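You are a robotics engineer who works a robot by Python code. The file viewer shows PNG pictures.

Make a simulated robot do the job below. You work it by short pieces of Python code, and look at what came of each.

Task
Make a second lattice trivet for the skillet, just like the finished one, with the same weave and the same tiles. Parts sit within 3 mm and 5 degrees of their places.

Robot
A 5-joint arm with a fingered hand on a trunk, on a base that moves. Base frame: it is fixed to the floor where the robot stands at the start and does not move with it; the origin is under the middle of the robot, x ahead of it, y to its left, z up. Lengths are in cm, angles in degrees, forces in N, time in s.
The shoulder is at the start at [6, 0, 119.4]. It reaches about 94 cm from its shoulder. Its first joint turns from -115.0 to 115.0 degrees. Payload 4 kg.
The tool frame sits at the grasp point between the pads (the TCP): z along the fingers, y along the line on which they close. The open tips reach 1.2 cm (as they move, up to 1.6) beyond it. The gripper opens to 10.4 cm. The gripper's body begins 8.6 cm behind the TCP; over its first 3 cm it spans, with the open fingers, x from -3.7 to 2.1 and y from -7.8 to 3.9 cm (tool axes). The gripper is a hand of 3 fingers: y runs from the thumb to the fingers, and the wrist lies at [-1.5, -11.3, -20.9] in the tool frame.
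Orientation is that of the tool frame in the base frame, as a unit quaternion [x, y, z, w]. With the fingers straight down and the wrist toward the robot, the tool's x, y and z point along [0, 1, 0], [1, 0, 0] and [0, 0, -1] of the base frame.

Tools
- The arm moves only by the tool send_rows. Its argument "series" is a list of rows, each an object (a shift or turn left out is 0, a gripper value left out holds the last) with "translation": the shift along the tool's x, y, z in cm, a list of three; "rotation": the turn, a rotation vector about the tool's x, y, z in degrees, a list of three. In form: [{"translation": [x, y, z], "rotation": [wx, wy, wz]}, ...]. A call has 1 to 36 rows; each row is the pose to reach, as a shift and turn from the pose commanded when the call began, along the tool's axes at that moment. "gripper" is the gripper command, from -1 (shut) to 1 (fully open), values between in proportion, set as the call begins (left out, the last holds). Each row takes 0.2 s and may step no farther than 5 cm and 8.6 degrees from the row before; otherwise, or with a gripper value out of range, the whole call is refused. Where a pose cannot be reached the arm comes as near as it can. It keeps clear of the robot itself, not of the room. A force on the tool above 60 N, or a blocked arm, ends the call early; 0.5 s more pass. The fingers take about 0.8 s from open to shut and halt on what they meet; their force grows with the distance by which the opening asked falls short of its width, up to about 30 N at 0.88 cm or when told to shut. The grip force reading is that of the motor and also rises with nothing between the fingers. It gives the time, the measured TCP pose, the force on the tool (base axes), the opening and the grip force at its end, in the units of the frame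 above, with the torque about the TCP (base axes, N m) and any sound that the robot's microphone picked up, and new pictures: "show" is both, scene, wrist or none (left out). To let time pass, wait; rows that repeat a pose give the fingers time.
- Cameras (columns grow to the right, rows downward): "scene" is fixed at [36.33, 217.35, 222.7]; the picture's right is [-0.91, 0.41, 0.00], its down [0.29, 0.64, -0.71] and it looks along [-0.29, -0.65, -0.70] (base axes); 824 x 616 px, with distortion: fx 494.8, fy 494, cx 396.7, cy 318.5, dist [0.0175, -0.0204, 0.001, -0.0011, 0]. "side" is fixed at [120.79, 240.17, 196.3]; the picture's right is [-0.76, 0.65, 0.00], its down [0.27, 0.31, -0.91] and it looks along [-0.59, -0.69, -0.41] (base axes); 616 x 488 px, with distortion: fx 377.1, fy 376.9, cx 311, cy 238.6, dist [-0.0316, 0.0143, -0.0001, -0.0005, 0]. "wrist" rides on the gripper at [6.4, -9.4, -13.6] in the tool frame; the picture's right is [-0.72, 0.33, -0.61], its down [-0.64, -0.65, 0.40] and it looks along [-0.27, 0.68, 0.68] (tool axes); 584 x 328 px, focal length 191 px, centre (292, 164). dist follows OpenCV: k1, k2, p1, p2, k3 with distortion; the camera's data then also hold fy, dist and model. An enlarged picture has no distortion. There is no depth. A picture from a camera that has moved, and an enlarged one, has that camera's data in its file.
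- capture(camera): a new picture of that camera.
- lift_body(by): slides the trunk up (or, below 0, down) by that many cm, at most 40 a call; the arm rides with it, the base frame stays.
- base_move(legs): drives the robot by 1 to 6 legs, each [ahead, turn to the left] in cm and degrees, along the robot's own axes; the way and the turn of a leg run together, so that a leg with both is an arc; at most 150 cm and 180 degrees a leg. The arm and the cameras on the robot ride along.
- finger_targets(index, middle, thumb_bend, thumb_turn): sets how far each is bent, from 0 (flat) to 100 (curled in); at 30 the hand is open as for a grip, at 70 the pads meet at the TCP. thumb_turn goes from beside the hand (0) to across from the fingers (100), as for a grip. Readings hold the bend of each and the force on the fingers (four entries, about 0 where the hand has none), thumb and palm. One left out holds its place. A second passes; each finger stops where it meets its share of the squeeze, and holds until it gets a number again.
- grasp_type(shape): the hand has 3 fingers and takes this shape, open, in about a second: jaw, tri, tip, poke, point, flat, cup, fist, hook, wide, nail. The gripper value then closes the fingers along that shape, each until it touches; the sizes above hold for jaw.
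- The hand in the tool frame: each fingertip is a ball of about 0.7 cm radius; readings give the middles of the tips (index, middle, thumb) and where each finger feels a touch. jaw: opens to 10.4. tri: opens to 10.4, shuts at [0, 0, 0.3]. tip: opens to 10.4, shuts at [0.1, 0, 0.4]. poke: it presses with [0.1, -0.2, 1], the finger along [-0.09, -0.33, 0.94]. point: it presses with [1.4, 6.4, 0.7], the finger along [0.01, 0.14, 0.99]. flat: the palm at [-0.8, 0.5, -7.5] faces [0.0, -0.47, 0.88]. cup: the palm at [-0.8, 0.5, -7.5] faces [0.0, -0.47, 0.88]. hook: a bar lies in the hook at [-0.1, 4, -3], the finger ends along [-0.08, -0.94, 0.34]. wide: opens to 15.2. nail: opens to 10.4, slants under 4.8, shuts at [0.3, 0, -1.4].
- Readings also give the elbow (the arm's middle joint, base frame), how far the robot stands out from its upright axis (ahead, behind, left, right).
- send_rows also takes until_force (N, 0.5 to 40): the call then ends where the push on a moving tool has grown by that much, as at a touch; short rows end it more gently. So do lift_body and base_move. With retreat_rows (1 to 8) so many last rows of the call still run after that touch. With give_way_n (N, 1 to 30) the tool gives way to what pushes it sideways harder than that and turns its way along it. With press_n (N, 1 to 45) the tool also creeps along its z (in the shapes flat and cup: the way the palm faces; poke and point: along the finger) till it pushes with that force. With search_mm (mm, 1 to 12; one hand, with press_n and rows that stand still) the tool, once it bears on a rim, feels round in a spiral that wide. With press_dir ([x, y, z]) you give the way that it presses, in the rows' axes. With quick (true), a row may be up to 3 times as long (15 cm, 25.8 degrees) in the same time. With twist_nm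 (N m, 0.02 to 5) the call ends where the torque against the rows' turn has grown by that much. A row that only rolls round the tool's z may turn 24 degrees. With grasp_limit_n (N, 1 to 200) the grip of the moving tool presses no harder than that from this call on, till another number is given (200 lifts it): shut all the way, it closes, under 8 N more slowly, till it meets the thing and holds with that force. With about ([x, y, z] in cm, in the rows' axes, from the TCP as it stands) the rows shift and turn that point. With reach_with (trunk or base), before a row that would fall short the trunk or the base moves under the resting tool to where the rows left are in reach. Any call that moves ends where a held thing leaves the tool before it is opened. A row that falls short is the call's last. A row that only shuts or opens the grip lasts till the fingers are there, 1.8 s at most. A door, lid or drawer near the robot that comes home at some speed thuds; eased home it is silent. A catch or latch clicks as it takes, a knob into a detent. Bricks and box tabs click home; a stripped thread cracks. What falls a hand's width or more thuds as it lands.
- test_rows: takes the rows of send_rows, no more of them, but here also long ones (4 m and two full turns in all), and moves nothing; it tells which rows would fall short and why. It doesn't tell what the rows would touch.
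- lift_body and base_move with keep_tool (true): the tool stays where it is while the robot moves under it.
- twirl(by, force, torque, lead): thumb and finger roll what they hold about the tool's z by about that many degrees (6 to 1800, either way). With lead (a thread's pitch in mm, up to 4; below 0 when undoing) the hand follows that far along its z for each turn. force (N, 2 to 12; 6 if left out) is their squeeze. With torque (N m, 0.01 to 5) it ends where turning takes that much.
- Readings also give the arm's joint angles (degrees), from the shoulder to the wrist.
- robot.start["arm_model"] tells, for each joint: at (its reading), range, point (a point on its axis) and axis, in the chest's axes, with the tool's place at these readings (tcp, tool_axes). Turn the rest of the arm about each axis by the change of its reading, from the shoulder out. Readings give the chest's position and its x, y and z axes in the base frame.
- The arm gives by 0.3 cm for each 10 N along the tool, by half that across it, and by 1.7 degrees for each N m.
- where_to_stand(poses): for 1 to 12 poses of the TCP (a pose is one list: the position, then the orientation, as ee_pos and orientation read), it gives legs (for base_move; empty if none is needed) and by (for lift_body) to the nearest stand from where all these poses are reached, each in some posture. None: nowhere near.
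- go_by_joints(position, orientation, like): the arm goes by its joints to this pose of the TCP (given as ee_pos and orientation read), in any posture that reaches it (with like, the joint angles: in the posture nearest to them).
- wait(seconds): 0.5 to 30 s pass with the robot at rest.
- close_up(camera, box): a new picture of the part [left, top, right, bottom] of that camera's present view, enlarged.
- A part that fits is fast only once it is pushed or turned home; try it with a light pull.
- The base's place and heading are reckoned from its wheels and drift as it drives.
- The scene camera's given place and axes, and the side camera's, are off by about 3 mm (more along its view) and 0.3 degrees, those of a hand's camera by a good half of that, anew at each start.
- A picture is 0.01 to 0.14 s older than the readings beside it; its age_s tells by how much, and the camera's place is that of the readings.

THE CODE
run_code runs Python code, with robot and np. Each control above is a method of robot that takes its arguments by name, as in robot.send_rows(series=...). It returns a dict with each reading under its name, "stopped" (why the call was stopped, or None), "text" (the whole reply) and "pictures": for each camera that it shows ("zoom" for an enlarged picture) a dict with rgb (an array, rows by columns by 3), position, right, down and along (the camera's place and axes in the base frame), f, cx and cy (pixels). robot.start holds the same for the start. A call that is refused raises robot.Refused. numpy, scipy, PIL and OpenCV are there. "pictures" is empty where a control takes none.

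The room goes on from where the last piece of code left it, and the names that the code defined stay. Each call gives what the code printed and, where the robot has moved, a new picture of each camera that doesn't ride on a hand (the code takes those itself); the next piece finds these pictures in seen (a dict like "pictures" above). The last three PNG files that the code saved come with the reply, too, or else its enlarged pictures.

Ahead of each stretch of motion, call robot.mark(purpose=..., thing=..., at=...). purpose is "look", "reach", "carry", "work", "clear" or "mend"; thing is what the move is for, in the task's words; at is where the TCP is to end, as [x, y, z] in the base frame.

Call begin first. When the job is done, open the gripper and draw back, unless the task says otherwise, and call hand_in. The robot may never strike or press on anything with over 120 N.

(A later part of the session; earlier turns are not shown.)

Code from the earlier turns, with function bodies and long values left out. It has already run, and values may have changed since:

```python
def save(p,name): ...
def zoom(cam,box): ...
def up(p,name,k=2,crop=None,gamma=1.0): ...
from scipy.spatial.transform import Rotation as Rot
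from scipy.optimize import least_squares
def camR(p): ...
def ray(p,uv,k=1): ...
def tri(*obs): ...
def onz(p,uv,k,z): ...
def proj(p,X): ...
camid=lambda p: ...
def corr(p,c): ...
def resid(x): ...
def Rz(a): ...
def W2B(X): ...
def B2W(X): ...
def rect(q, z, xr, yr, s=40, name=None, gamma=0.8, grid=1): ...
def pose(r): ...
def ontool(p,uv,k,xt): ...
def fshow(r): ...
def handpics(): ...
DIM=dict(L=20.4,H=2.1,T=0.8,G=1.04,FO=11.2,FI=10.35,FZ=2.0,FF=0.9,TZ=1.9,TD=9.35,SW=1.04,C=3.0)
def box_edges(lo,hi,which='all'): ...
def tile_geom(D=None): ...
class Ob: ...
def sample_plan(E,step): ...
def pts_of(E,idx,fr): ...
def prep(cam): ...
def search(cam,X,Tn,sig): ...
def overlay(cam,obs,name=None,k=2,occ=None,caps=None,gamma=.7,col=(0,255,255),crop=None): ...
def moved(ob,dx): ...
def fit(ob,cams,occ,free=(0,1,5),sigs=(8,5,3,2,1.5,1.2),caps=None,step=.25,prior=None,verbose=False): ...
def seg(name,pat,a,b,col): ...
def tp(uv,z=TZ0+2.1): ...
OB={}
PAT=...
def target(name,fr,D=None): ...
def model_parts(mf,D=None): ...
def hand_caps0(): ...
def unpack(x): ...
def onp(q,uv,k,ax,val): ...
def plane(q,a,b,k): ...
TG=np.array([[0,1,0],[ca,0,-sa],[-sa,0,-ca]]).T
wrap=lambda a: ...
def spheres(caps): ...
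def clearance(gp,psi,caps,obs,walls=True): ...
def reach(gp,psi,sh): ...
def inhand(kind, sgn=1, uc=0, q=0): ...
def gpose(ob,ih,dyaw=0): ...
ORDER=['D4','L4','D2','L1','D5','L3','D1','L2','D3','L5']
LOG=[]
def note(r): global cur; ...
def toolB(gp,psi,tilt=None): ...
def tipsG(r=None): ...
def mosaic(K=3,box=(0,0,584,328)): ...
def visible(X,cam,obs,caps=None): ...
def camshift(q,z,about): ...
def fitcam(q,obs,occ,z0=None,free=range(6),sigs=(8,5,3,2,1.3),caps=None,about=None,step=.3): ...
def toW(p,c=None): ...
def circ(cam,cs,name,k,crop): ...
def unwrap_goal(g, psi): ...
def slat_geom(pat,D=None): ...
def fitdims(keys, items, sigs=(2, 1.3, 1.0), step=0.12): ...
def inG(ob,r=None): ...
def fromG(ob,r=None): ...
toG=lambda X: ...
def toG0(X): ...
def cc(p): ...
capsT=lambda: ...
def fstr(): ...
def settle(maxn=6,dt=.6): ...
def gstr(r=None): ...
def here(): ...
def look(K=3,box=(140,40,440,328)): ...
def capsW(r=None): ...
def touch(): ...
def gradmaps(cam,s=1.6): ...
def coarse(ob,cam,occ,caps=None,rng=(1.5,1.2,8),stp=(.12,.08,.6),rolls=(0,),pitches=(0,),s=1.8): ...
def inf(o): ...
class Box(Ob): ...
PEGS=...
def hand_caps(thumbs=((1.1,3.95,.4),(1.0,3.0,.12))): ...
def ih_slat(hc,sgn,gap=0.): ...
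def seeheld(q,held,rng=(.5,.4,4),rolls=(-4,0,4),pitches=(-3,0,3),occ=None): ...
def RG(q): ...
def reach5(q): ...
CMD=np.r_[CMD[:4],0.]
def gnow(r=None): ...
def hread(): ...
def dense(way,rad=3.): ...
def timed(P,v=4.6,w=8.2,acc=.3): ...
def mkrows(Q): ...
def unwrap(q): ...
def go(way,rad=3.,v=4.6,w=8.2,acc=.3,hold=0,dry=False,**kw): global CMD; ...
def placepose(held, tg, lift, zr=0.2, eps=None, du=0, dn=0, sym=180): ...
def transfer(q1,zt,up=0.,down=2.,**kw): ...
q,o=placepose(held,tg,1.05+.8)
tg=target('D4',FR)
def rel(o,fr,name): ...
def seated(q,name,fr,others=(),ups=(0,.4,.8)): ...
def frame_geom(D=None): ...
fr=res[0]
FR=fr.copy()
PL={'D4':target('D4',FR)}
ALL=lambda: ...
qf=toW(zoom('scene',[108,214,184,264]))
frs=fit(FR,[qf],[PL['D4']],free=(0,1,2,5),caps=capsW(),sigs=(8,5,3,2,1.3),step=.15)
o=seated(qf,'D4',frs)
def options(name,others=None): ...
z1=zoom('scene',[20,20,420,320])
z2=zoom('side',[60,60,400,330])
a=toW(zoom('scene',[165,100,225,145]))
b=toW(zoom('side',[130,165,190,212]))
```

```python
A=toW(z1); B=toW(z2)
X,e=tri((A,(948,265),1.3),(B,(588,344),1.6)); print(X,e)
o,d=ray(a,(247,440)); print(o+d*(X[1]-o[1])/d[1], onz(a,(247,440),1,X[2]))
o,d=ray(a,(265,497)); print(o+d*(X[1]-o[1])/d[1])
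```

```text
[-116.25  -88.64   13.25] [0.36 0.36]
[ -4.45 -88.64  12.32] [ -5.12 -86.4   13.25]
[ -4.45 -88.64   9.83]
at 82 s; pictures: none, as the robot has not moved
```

```python
for o in OB.values(): o.t[2]=0.3
NM=lambda n: {'D':'dark slat ','L':'light slat '}.get(n[0],'')+n if n[0] in 'DL' else {'w':'white','b':'blue','r':'red'}[n[0]]+' tile'
def mk(p,n,q): robot.mark(purpose=p,thing=NM(n) if len(n)==2 else n,at=[float(x) for x in W2B(np.array(q[:3]))])
def graspq(ob,hc,sgn,gap=.06,dz=0,back=0):
    g,psi=gpose(ob,ih_slat(hc,sgn,gap)); return np.r_[g+Rz(psi)@[0,-back,dz],psi,0]
def approach(n,sgn,hc,dz=2.8,zt=7.):
    q=graspq(OB[n],hc,sgn,dz=dz,back=.3); mk('reach',n,graspq(OB[n],hc,sgn))
    transfer(q,zt,up=2.,down=.3); print(fstr())
    note(robot.finger_targets(thumb_bend=78,thumb_turn=62)); print(fstr())
def measure(n,box=(60,20,440,328),rng=(1.5,1.2,6)):
    global q
    q=look(3,box); occ=[o for k,o in OB.items() if k!=n]+PEGS
    oc,sc=coarse(OB[n],q,occ,capsW(),rng=rng); o=fit(oc,[q],occ,free=(0,1,5),caps=capsW(),sigs=(5,3,2,1.3),step=.15)
    o6=fit(o,[q],occ,free=(0,1,2,5),caps=capsW(),sigs=(3,2,1.3),step=.15)
    print('was',OB[n].t.round(2),round(OB[n].yaw(),2),'now',o.t.round(2),round(o.yaw(),2),inf(o),'| free z',o6.t.round(2),round(o6.yaw(),2),inf(o6))
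    overlay(q,[o6]+occ,'a.png',k=1.2,caps=capsW()); return o,o6
approach('L4',-1,-1.25)
o,o6=measure('L4')
```

```text
t 86.9 G [ 15.19 -77.79   4.18] ypr [-18.42   0.09   0.12] F [-0.6, 0.2, -0.7] fing [0.0, 0.1, 0.0, 0.0, 0.0, 0.0] stop None | off [-0.16 -0.28 -0.14 -0.46]
86.9 [75.0, 100.0, 63.0, 77.0] i [-0.17  0.55  0.45] t [-1.51  3.65  1.21] F [0.0, 0.1, 0.0, 0.0, 0.0, 0.0]
88.2 [75.0, 100.0, 74.0, 79.0] i [-0.17  0.55  0.45] t [0.36 3.73 0.48] F [0.1, 0.1, 0.0, 0.0, 0.1, 0.1]
was [ 14.75 -75.29   0.3 ] 171.04 now [ 14.87 -75.33   0.3 ] 171.68 n 417/435 inl 0.75 med 0.48 | free z [ 14.88 -75.32   0.33] 171.66 n 418/435 inl 0.79 med 0.50
Traceback (most recent call last):
  File "code74", line 18, in <module>
    o,o6=measure('L4')
         ~~~~~~~^^^^^^
  File "code74", line 16, in measure
    overlay(q,[o6]+occ,'a.png',k=1.2,caps=capsW()); return o,o6
    ~~~~~~~^^^^^^^^^^^^^^^^^^^^^^^^^^^^^^^^^^^^^^^
  File "code15", line 98, in overlay
    E=ob.geom()[0]; X,_=pts_of(E,*sample_plan(E,.12)); X=X@ob.R.T+ob.t
                        ~~~~~~^^^^^^^^^^^^^^^^^^^^^^^
  File "code15", line 64, in pts_of
    a=E[idx,0];d=E[idx,1]-a; return a+d*fr[:,None],d/np.linalg.norm(d,axis=1,keepdims=True)
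      ~^^^^^^^
IndexError: arrays used as indices must be of integer (or boolean) type
at 88 s; pictures: scene, side, 322_zoom.png, 323_zoom.png, 324_zoom.png
```

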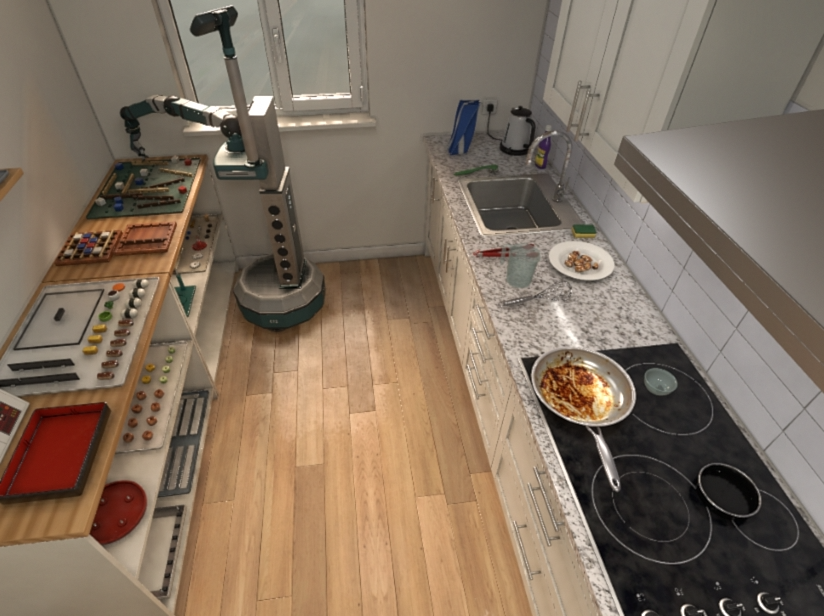

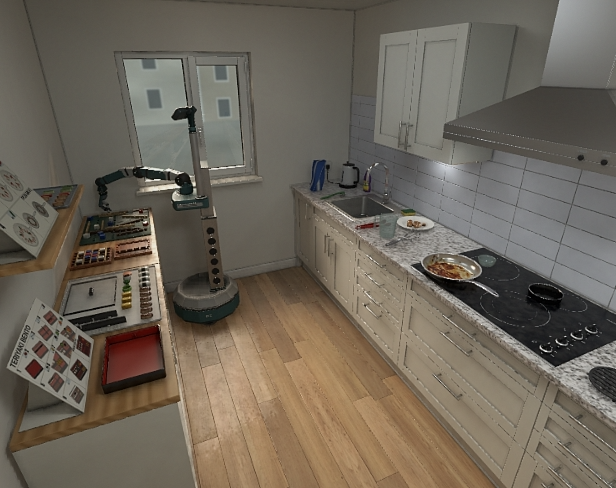

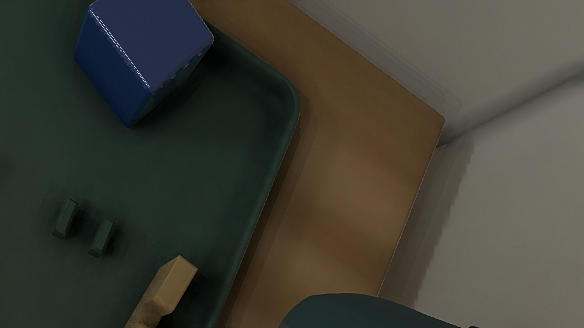

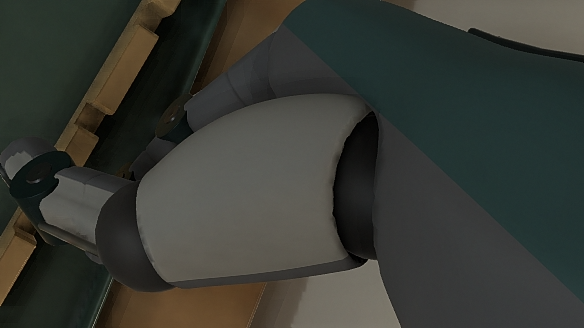

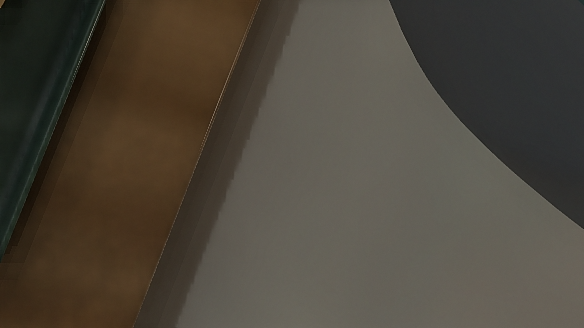

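```python
def measure(n,box=(60,20,440,328),rng=(1.5,1.2,6)):
    global q
    q=look(3,box); oth=[o for k,o in OB.items() if k!=n]; occ=oth+PEGS
    oc,sc=coarse(OB[n],q,occ,capsW(),rng=rng); o=fit(oc,[q],occ,free=(0,1,5),caps=capsW(),sigs=(5,3,2,1.3),step=.15)
    o6=fit(o,[q],occ,free=(0,1,2,5),caps=capsW(),sigs=(3,2,1.3),step=.15)
    print('was',OB[n].t.round(2),round(OB[n].yaw(),2),'now',o.t.round(2),round(o.yaw(),2),inf(o),'| free z',o6.t.round(2),round(o6.yaw(),2),inf(o6))
    overlay(q,[o6]+oth,'a.png',k=1.2,caps=capsW()); return o,o6
o,o6=measure('L4'); print(hread()-CMD)
print([ (l['t'],l['bend'],(np.array(l['fingertips'])@TG.T)[2].round(2).tolist()) for l in LOG[-22:]])
```

```text
was [ 14.75 -75.29   0.3 ] 171.04 now [ 14.87 -75.33   0.3 ] 171.68 n 420/436 inl 0.75 med 0.49 | free z [ 14.88 -75.32   0.33] 171.66 n 418/435 inl 0.78 med 0.50
[-0.14 -0.27 -0.1  -0.32  0.  ]
[(57.0, [76.0, 100.0, 83.0, 91.0], [0.68, 2.63, 0.11]), (58.2, [76.0, 100.0, 63.0, 75.0], [-1.53, 4.02, 1.36]), (58.9, [76.0, 100.0, 45.0, 72.0], [-1.23, 4.65, 1.59]), (59.6, [76.0, 100.0, 44.0, 72.0], [-1.23, 4.65, 1.59]), (61.2, [76.0, 100.0, 44.0, 72.0], [-1.23, 4.65, 1.59]), (62.5, [79.0, 100.0, 85.0, 93.0], [2.0, 2.71, -0.14]), (63.3, [74.0, 100.0, 62.0, 85.0], [-0.43, 2.91, 0.7]), (64.7, [75.0, 100.0, 46.0, 72.0], [-1.38, 4.65, 1.63]), (66.1, [75.0, 100.0, 45.0, 72.0], [-1.16, 4.61, 1.53]), (66.9, [75.0, 100.0, 82.0, 74.0], [1.09, 4.25, 0.42]), (68.6, [75.0, 100.0, 83.0, 74.0], [1.13, 4.19, 0.39]), (69.9, [75.0, 100.0, 83.0, 74.0], [1.13, 4.19, 0.39]), (71.2, [75.0, 100.0, 73.0, 85.0], [0.32, 2.89, 0.43]), (72.0, [75.0, 100.0, 77.0, 87.0], [0.91, 3.0, 0.3]), (72.9, [74.0, 100.0, 83.0, 95.0], [1.04, 2.4, 0.05]), (74.1, [75.0, 100.0, 78.0, 91.0], [0.73, 2.6, 0.17]), (75.6, [75.0, 100.0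, 78.0, 91.0], [0.73, 2.6, 0.17]), (78.4, [75.0, 100.0, 78.0, 91.0], [0.73, 2.6, 0.17]), (80.5, [75.0, 100.0, 80.0, 92.0], [0.73, 2.5, 0.22]), (81.8, [75.0, 100.0, 66.0, 79.0], [-1.11, 3.41, 0.81]), (86.9, [75.0, 100.0, 63.0, 77.0], [-1.51, 3.65, 1.21]), (88.2, [75.0, 100.0, 74.0, 79.0], [0.36, 3.73, 0.48])]
at 88 s; pictures: a.png
```

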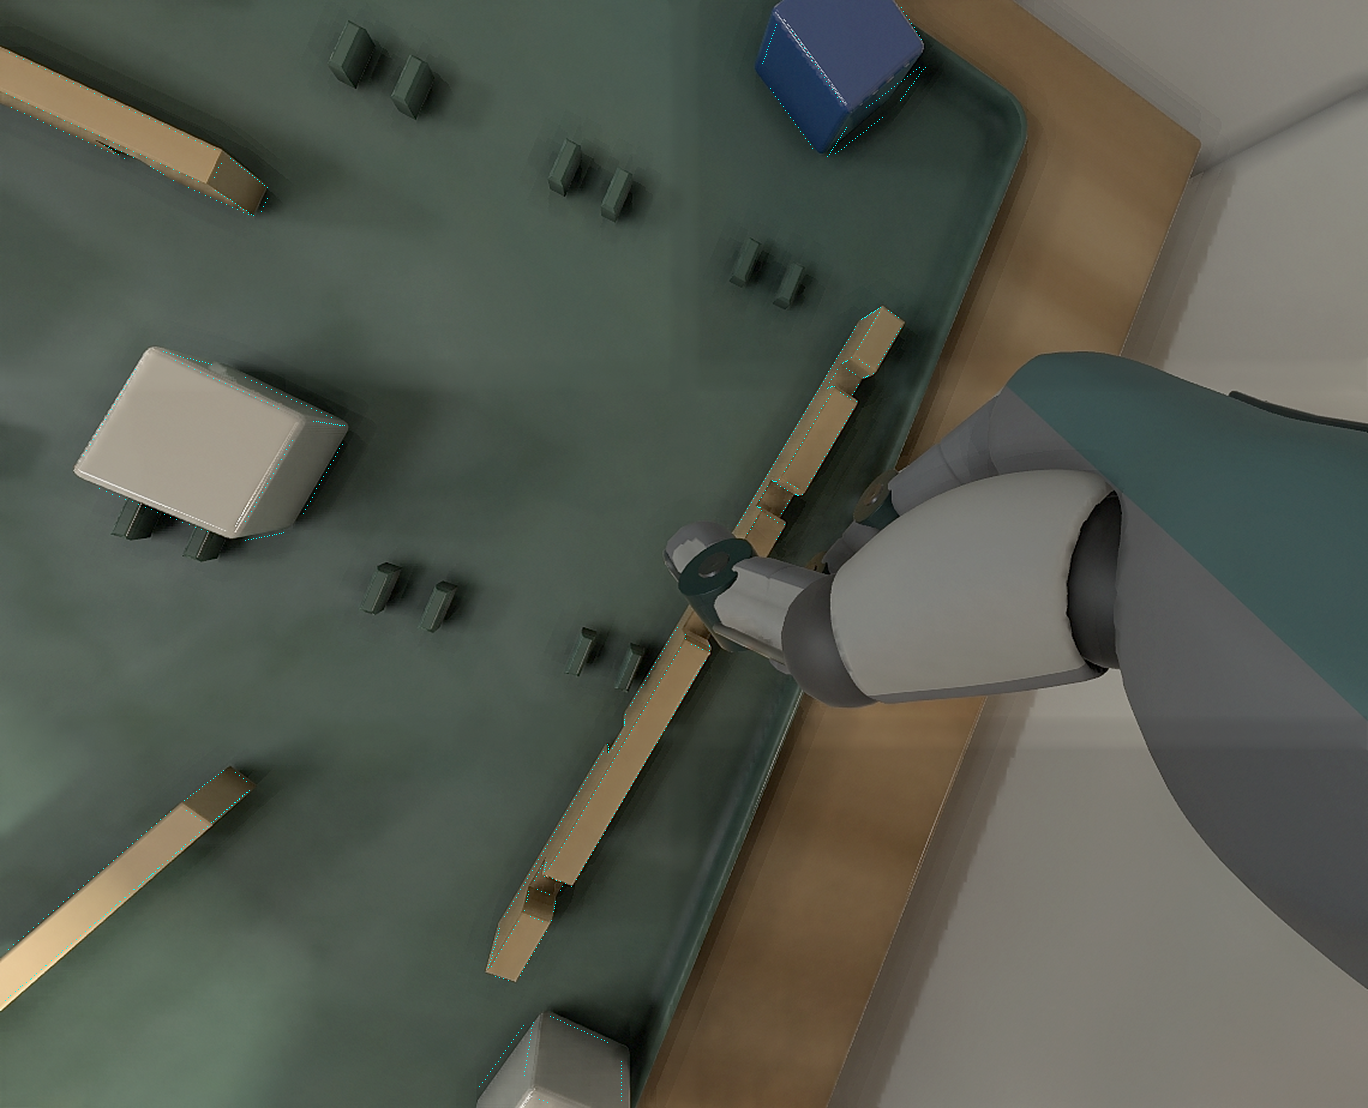

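```python
def descend(n,sgn,hc,gap=.06,back=.3):
    qa=unwrap(graspq(OB[n],hc,sgn,gap,dz=1.9,back=back)); qb=unwrap(graspq(OB[n],hc,sgn,gap,dz=0,back=back*.6)); qc=unwrap(graspq(OB[n],hc,sgn,gap))
    mk('reach',n,qc); go([qa,qb,qc],rad=[.8,.15],v=1.2,hold=1); print(fstr())
OB['L4']=o6
descend('L4',-1,-1.25)
note(robot.finger_targets(thumb_turn=86)); print(fstr(),touch())
q=look(3,(60,20,440,328)); h=seeheld(q,inG(OB['L4']),rolls=(-12,-6,0,6,12)); held=inG(h); print(held.t.round(2),held.ypr().round(1),inf(h))
overlay(q,[h],'a.png',k=1.2,caps=capsW())
```

```text
t 90.2 G [ 15.49 -77.38   1.64] ypr [-17.84  -0.    -0.01] F [-0.8, -0.3, 0.0] fing [0.0, 0.0, 0.0, 0.0, 0.1, 0.0] stop None | off [-0.1  -0.14  0.09 -0.5 ]
90.2 [75.0, 100.0, 81.0, 79.0] i [-0.17  0.55  0.45] t [0.92 3.7  0.39] F [0.0, 0.0, 0.0, 0.0, 0.1, 0.0]
91.5 [75.0, 100.0, 78.0, 89.0] i [-0.17  0.55  0.45] t [0.65 2.73 0.27] F [2.7, 0.1, 0.0, 0.0, 2.7, 0.0] [array([-0.19,  0.99,  0.57]), None, array([0.64, 2.04, 0.76])]
[-1.34  1.54 -1.16] [-169.5   -0.   -11.5] n 423/430 inl 0.94 med 0.20
at 91 s; pictures: scene, side, a.png
```

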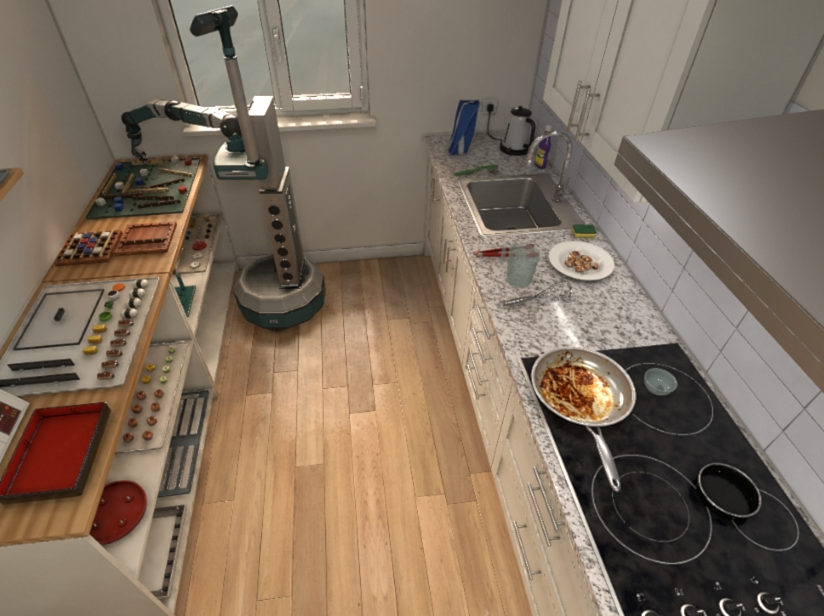

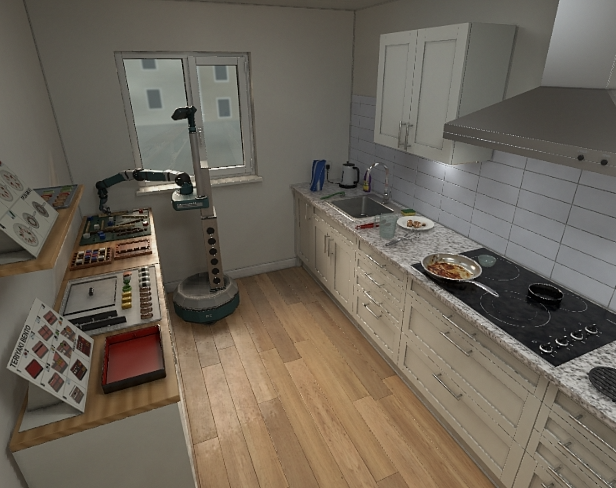

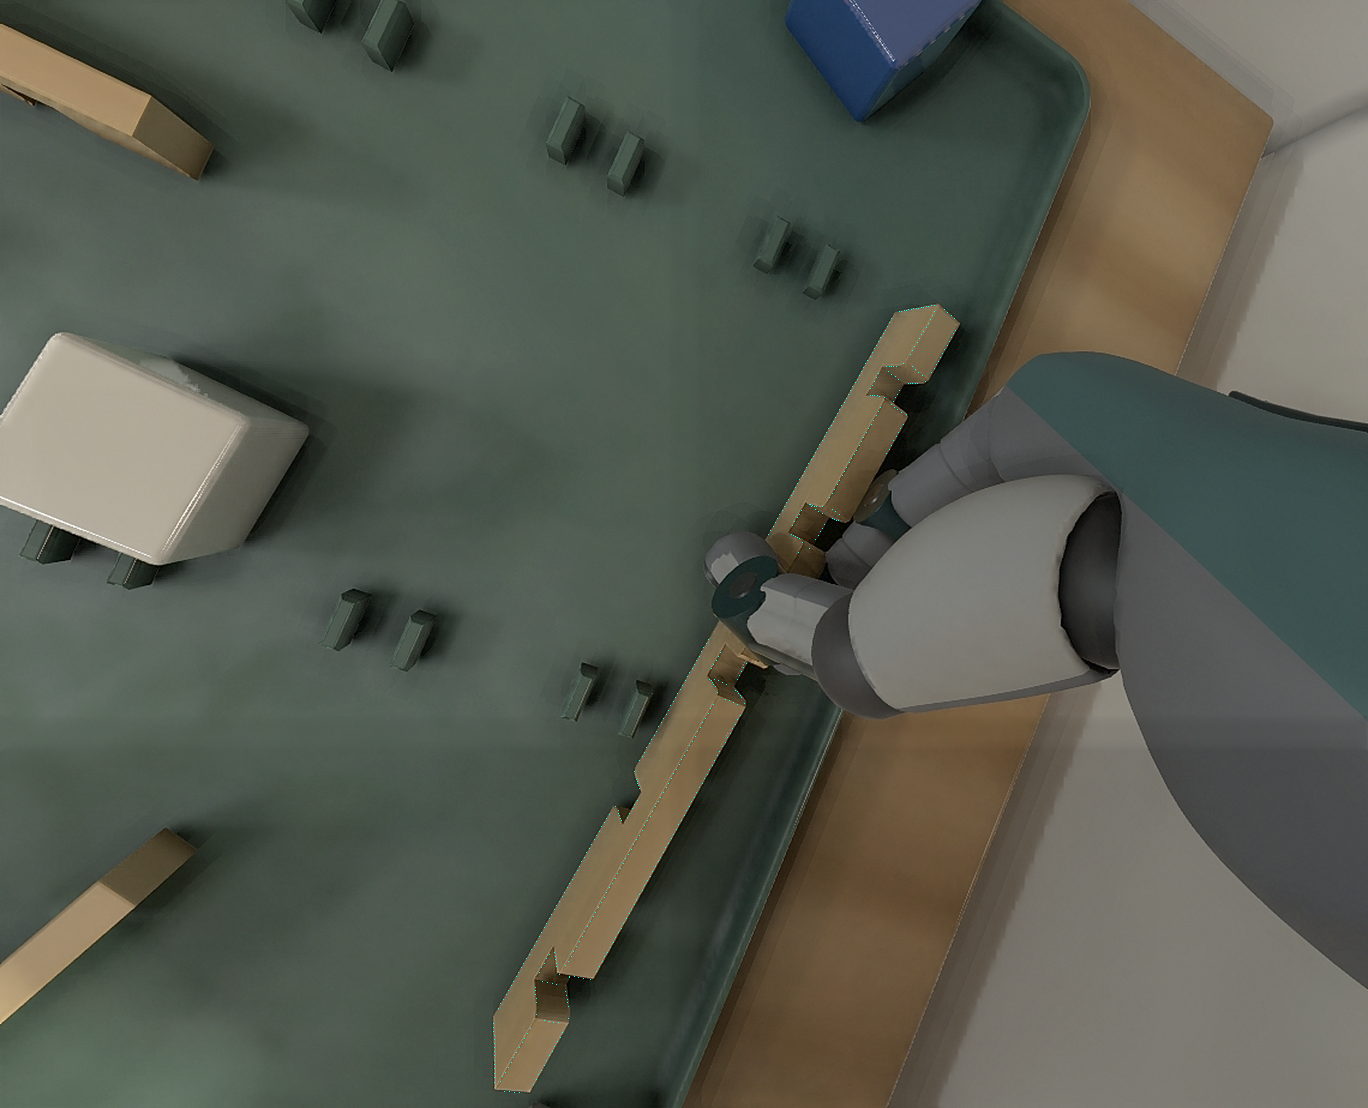

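```python
def carry(n,lift=2.35,sym=0,zt=7.,zr=.5):
    global tg,qh
    tg=target(n,FR); qh,oh=placepose(held,tg,lift,zr=zr,sym=sym); print('hover',qh.round(2),np.round(reach5(qh),1),oh.ypr().round(1))
    mk('carry',n,qh-[0,0,lift-.8,0,0]); transfer(qh,zt,up=2.2,down=.5)
def inspect_(n,box=(60,20,440,328),show=True):
    global q,h,held,fr
    q=look(3,box); oth=list(PL.values())
    h=seeheld(q,held,occ=[FR]+oth); held=inG(h)
    fr=fit(FR,[q],[h]+oth,free=(0,1,2,5),caps=capsW(),sigs=(8,5,3,2,1.3),step=.15)
    print('held',held.t.round(2),held.ypr().round(1),inf(h)); print('frame',fr.t.round(3),round(fr.yaw(),2),inf(fr),'d',(fr.t-FR.t).round(2)); print(rel(h,fr,n))
    if show: overlay(q,[h,fr]+[target(k,fr) for k in PL],'a.png',k=1.2,caps=capsW())
carry('L4'); OB.pop('L4'); inspect_('L4')
```

```text
hover [  -5.98   -0.52    4.71 -100.76   -0.01] [ 54.1 152.9  52.2] [ 89.7  -0.  -11.5]
t 96.5 G [-5.87 -0.54  4.72] ypr [-100.7    -0.28   -0.  ] F [0.4, -0.4, -1.0] fing [1.3, 0.1, 0.1, 0.0, 1.3, 0.0] stop None | off [ 0.11 -0.02  0.01  0.05]
held [-1.    1.69 -1.43] [-171.4    5.   -10.1] n 429/430 inl 0.96 med 0.41
frame [-0.45  0.27  0.16] -0.42 n 1882/1997 inl 0.78 med 0.48 d [-0.14 -0.22  0.03]
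rel to seat: along -0.15 across -0.32 up 2.13 yaw -1.73 pitch 4.96 lean -10.1
at 96 s; pictures: scene, side, a.png
```

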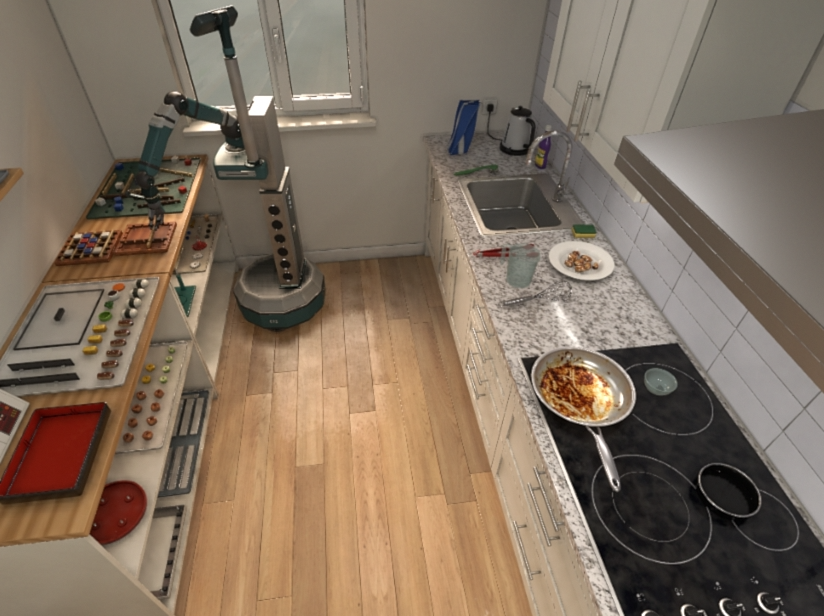

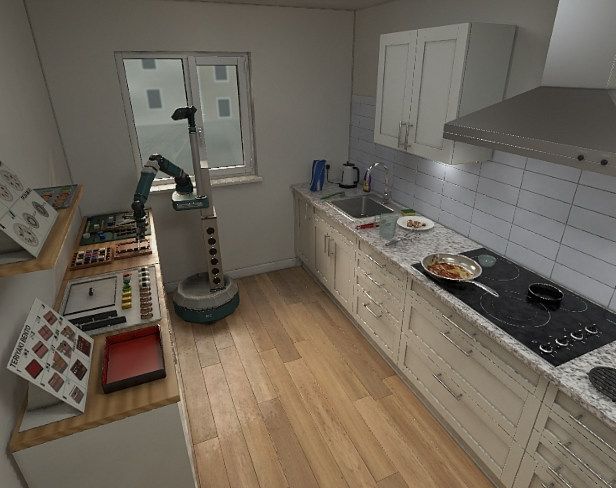

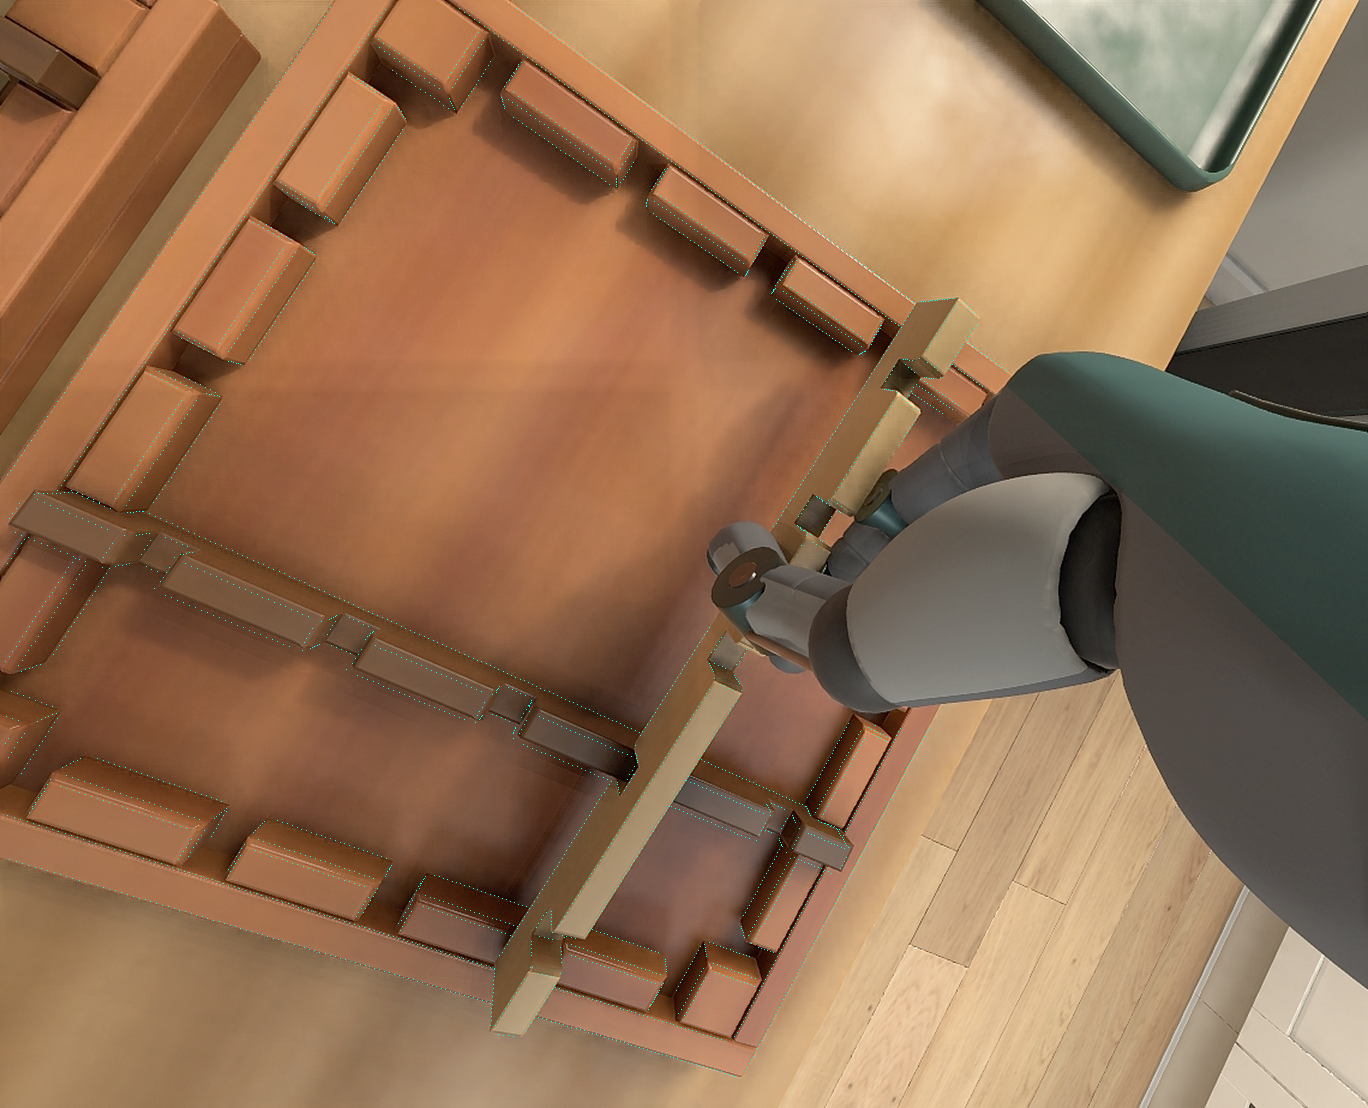

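```python
print(fstr(),touch())
for eps in (None,0,3,-3):
    qq,oo=placepose(held,target('L4',fr),1.3,zr=.5,sym=0,eps=eps); print(qq.round(2),oo.ypr().round(1),rel(oo,fr,'L4'))
```

```text
96.5 [75.0, 100.0, 79.0, 87.0] i [-0.05  0.54  0.45] t [0.9  2.96 0.16] F [1.3, 0.1, 0.1, 0.0, 1.3, 0.0] [array([1.71, 1.34, 0.68]), None, array([0.86, 2.04, 0.67])]
[ -6.24  -0.54   3.79 -98.87   6.2 ] [ 89.6   0.  -13.9] rel to seat: along -0.00 across -0.12 up 1.39 yaw -0.00 pitch 0.03 lean -13.9
[ -6.18  -0.46   3.95 -99.03   0.  ] [ 89.6   5.  -10.1] rel to seat: along -0.04 across -0.09 up 1.37 yaw -0.00 pitch 4.95 lean -10.1
[ -6.21  -0.5    3.88 -98.98   3.  ] [ 89.5   2.6 -11.9] rel to seat: along -0.02 across -0.10 up 1.38 yaw -0.07 pitch 2.56 lean -11.9
[ -6.15  -0.42   4.03 -99.03  -3.  ] [89.8  7.3 -8.3] rel to seat: along -0.07 across -0.08 up 1.35 yaw 0.19 pitch 7.33 lean -8.3
at 96 s; pictures: none, as the robot has not moved
```

```python
PINCH=np.array([.9,1.7,.6])
def pivot(held,phi):
    o=held.copy(); dR=Rot.from_rotvec(np.radians(phi)*held.R[:,1]).as_matrix(); o.R=dR@held.R; o.t=PINCH+dR@(held.t-PINCH); return o
def inW(held,q):
    o=held.copy(); R_=RG(q); o.t=R_@held.t+q[:3]; o.R=R_@held.R; return o
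def slatpose(held,tg,eps,lift,ul=0.,pitch=None,ua=0.,zr=.5,du=0.,dn=0.):
    # hand pose: slat point (ul,0,0) `lift` over the seat; point (ua,0,.2) right along; height zr on the slot line; pitch set by pivoting in the pinch
    def f(x):
        o=inW(pivot(held,x[4]),np.r_[x[:4],eps]); L=lambda p: tg.R.T@(o.t+o.R@np.array(p,float)-tg.t)
        return [L([ul,0,0])[2]-DIM['T']/2*abs(o.R[2,1])-lift,L([ua,0,.2])[0]-ua-du,L([10,0,zr])[1]-dn,L([-10,0,zr])[1]-dn,x[4]*.2 if pitch is None else (o.ypr()[1]-pitch)*.2]
    x=least_squares(f,np.r_[CMD[:4],0.]).x; q=np.r_[x[:4],eps]; hp=pivot(held,x[4]); return unwrap(q),inW(hp,q),x[4]
tg=target('L4',fr)
q1,o1,_=slatpose(held,tg,-1,1.2,ul=10.2,ua=4,zr=.2); q2,o2,_=slatpose(held,tg,-4,.2,ul=10.2,ua=4,zr=.5,du=-.02)
for a,b in ((q1,o1),(q2,o2)): print(a.round(2),rel(b,fr,'L4'))
mk('carry','L4',q2); go([q1,q2],rad=.1,v=.35,w=1.5,hold=1,until_force=3); print(fstr(),touch())
inspect_('L4')
```

```text
[ -6.22  -0.4    4.9  -99.09  -1.  ] rel to seat: along 0.00 across -0.03 up 2.28 yaw 0.00 pitch 5.75 lean -9.5
[ -6.14  -0.33   4.4  -99.31  -4.  ] rel to seat: along -0.01 across -0.07 up 1.69 yaw 0.00 pitch 8.14 lean -7.7
t 98.4 G [-6.04 -0.42  4.34] ypr [-99.36  -3.23  -1.77] F [0.2, 0.2, -1.2] fing [1.3, 0.0, 0.1, 0.0, 1.3, 0.0] stop None | off [ 0.11 -0.09 -0.06 -0.1 ]
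98.4 [75.0, 100.0, 79.0, 87.0] i [-0.05  0.54  0.45] t [0.9  2.96 0.16] F [1.3, 0.0, 0.1, 0.0, 1.3, 0.0] [array([1.79, 1.42, 0.68]), None, array([0.87, 1.93, 0.74])]
held [-1.11  1.68 -1.3 ] [-171.5    1.4  -10.2] n 422/429 inl 0.97 med 0.40
frame [-0.46  0.42  0.14] -0.25 n 1740/1870 inl 0.79 med 0.49 d [-0.15 -0.07  0.01]
rel to seat: along -0.02 across -0.10 up 1.83 yaw -0.41 pitch 4.59 lean -7.8
at 98 s; pictures: scene, side, a.png
```

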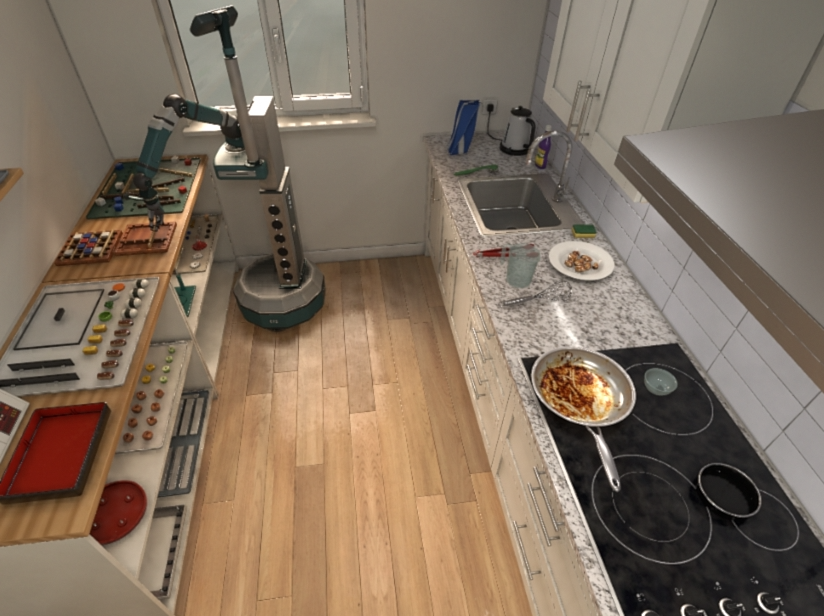

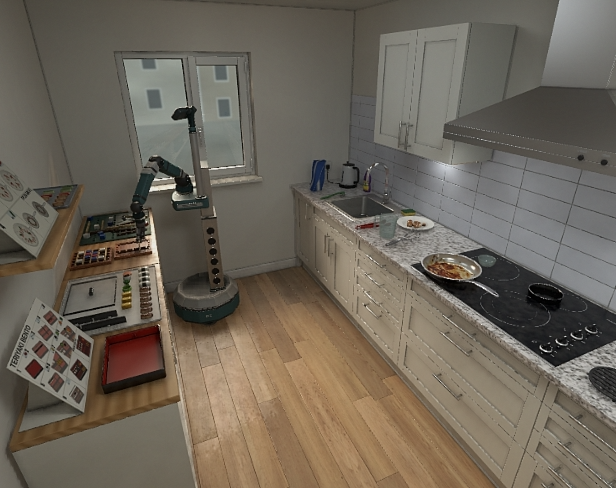

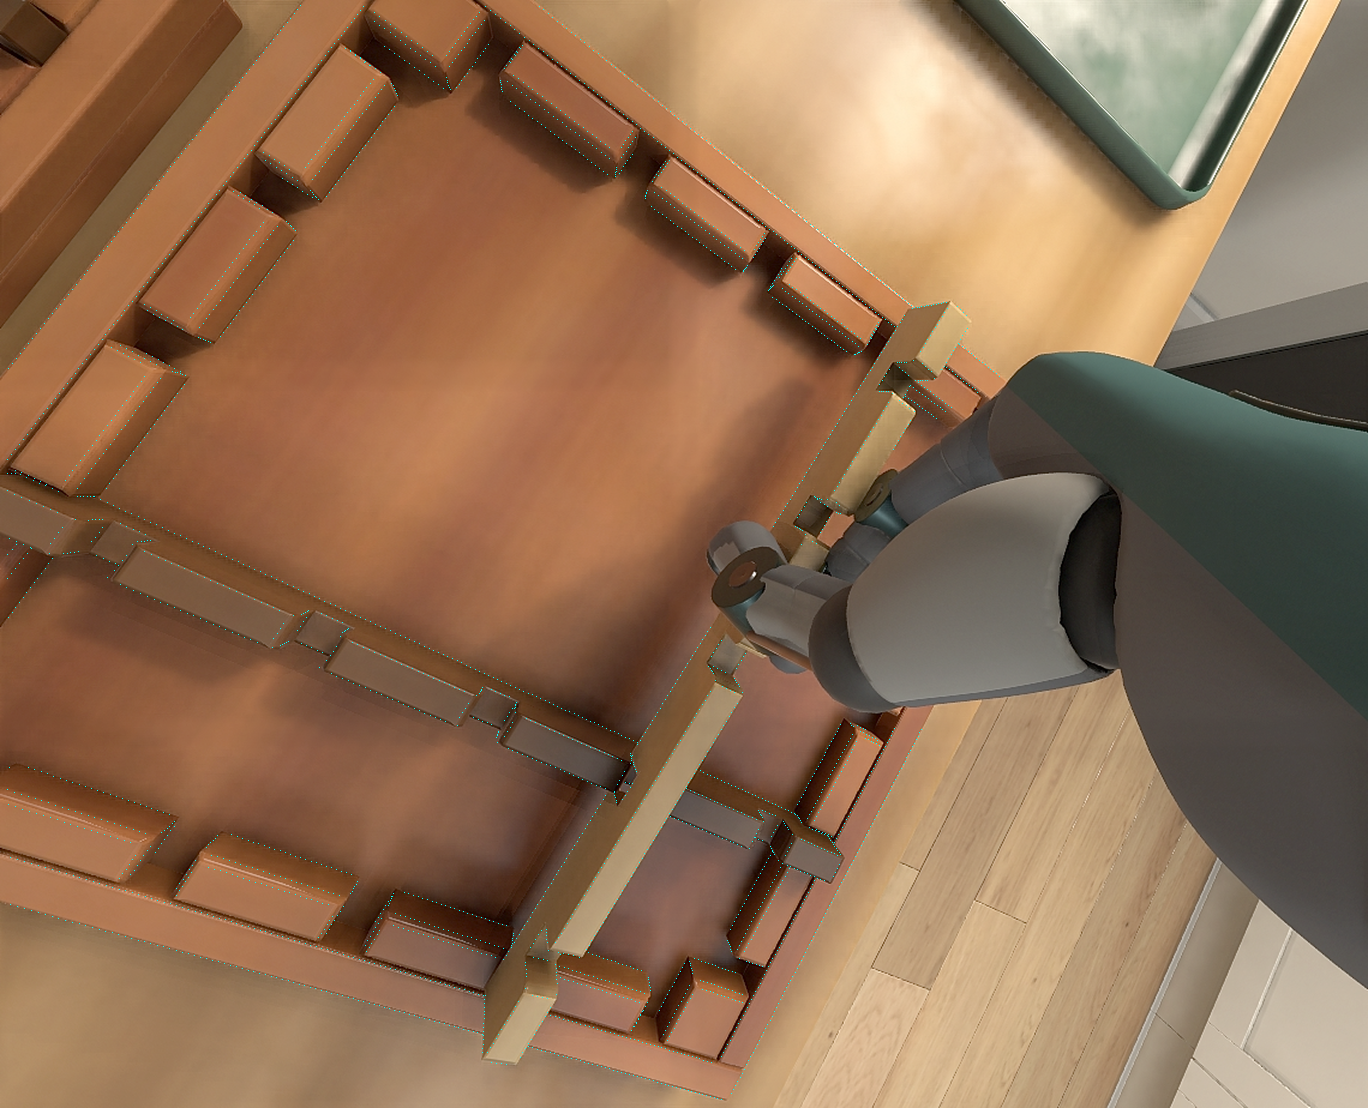

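```python
tg=target('L4',fr)
q1,o1,_=slatpose(held,tg,-5,.85,ul=10.2,ua=4,zr=.1,dn=.04); q2,o2,_=slatpose(held,tg,-10,.05,ul=10.2,ua=4,zr=.5,du=-.04,dn=.04)
for a,b in ((q1,o1),(q2,o2)): print(a.round(2),rel(b,fr,'L4'))
go([q1,q2],rad=.1,v=.35,w=1.5,hold=1,until_force=3); print(fstr(),touch())
inspect_('L4')
```

```text
[ -6.25  -0.31   4.45 -98.95  -5.  ] rel to seat: along -0.00 across 0.03 up 1.85 yaw -0.00 pitch 5.38 lean -7.2
[ -6.15  -0.21   4.47 -99.34 -10.  ] rel to seat: along -0.02 across 0.00 up 1.74 yaw -0.00 pitch 9.39 lean -4.2
t 100.6 G [-6.18 -0.28  4.53] ypr [-99.04  -8.54  -4.69] F [0.0, 0.0, -0.3] fing [1.3, 0.1, 0.0, 0.1, 1.4, 0.1] stop None | off [-0.03 -0.08  0.06 -0.05]
100.6 [75.0, 100.0, 79.0, 87.0] i [-0.05  0.54  0.45] t [0.9  2.96 0.16] F [1.3, 0.1, 0.0, 0.1, 1.4, 0.1] [array([1.86, 1.41, 0.74]), None, array([0.89, 2.02, 0.72])]
held [-1.08  1.7  -1.33] [-171.9    2.3  -10.3] n 412/421 inl 0.96 med 0.40
frame [-0.46  0.34  0.03] -0.31 n 1699/1820 inl 0.75 med 0.51 d [-0.15 -0.15 -0.1 ]
rel to seat: along 0.01 across -0.00 up 1.83 yaw -0.31 pitch 10.35 lean -4.3
at 101 s; pictures: scene, side, a.png
```

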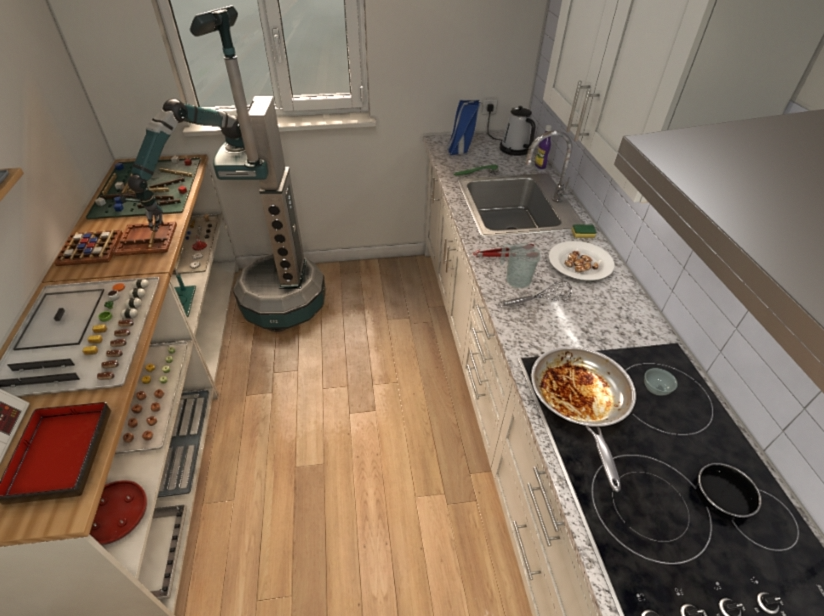

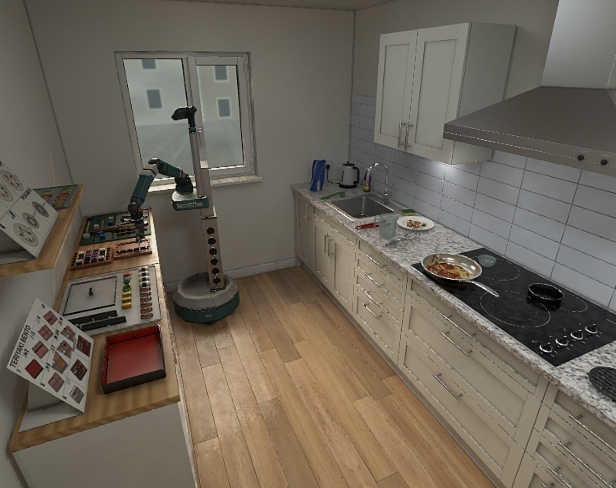

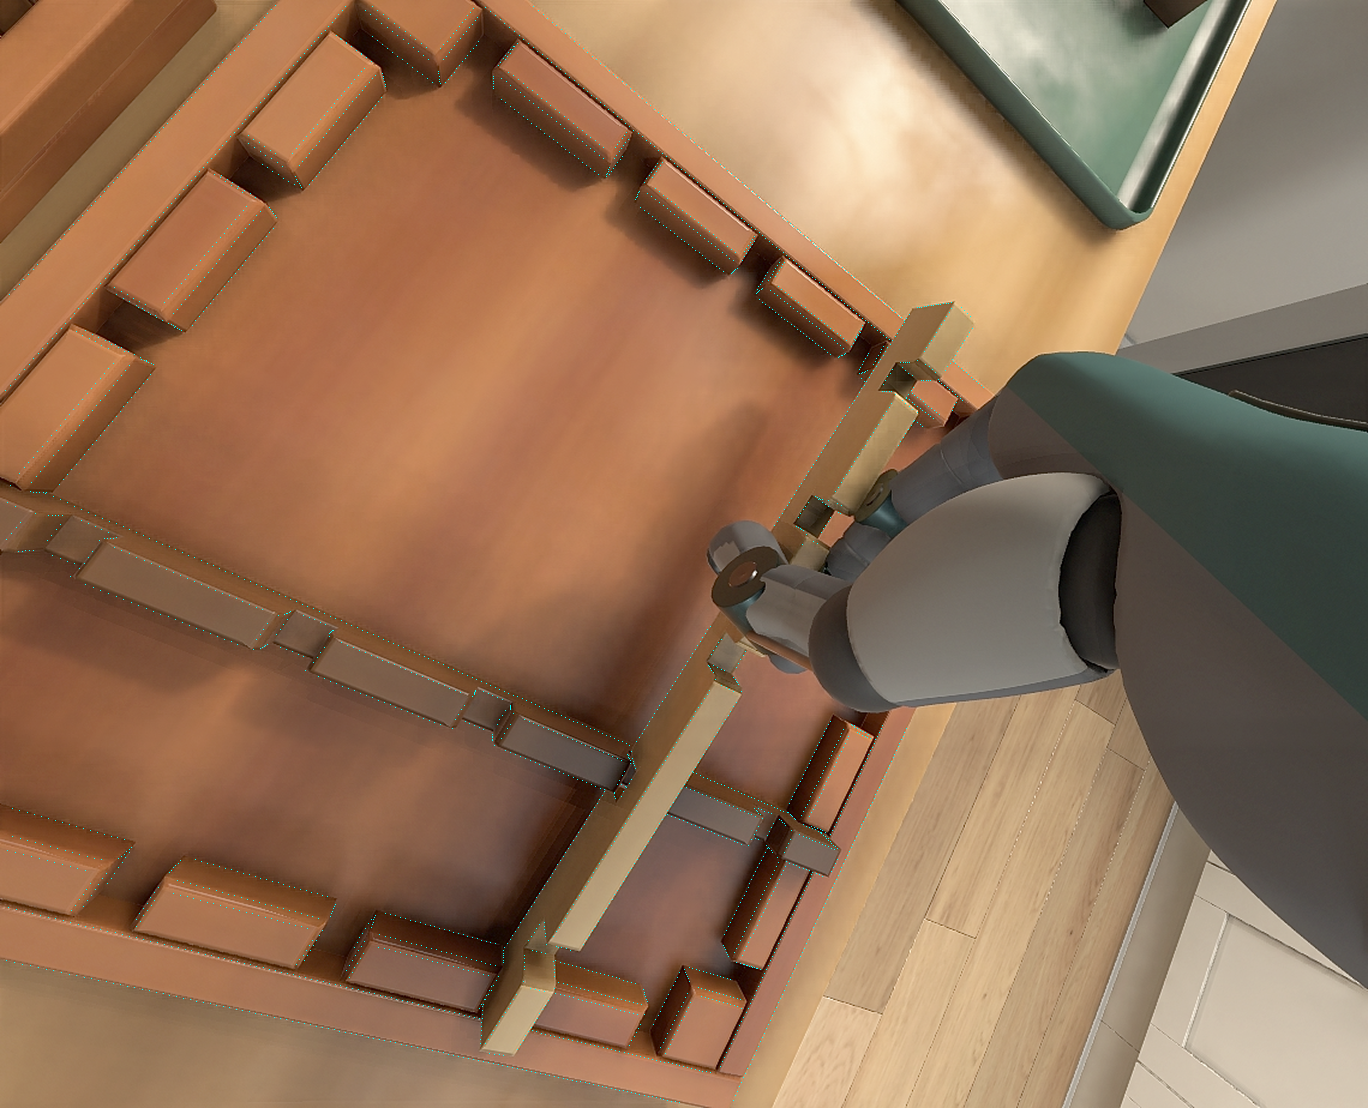

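```python
tg=target('L4',fr); way=[]
for p,e in ((7.5,-11),(4,-12),(1.0,-12)):
    qq,oo,ph=slatpose(held,tg,e,0,ul=10.2,pitch=p,ua=4,zr=.6,dn=.03); way.append(qq); print(qq.round(2),round(ph,1),rel(oo,fr,'L4'))
mk('carry','L4',way[-1]); go(way,rad=.1,v=.35,w=1.5,hold=1,until_force=3); print(fstr(),touch())
held=pivot(held,ph); inspect_('L4')
```

```text
[ -6.12  -0.33   3.92 -99.38 -11.  ] -3.7 rel to seat: along 0.01 across -0.01 up 1.36 yaw -0.00 pitch 7.50 lean -3.6
[ -6.11  -0.46   3.19 -99.69 -12.  ] -8.0 rel to seat: along -0.00 across -0.00 up 0.73 yaw 0.00 pitch 4.00 lean -3.0
[ -6.1   -0.56   2.55 -99.85 -12.  ] -11.0 rel to seat: along -0.00 across -0.00 up 0.20 yaw 0.00 pitch 1.00 lean -3.0
t 103.0 G [-5.97 -0.6   2.54] ypr [-99.39 -10.66  -5.74] F [-0.1, -0.9, -0.4] fing [1.4, 0.0, 0.0, 0.0, 1.2, 0.0] stop None | off [ 0.13 -0.04 -0.01 -0.07]
103.0 [75.0, 100.0, 79.0, 87.0] i [-0.05  0.54  0.45] t [0.9  2.96 0.16] F [1.4, 0.0, 0.0, 0.0, 1.2, 0.0] [array([1.67, 1.37, 0.67]), None, array([0.84, 1.99, 0.77])]
held [-1.39  1.58 -0.9 ] [-169.9   -9.   -10.7] n 393/402 inl 0.88 med 0.24
frame [-0.48  0.33  0.13] -0.25 n 1285/1415 inl 0.75 med 0.48 d [-0.17 -0.17 -0.  ]
rel to seat: along 0.01 across -0.03 up 0.13 yaw -0.01 pitch 0.50 lean -3.3
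at 103 s; pictures: scene, side, a.png
```

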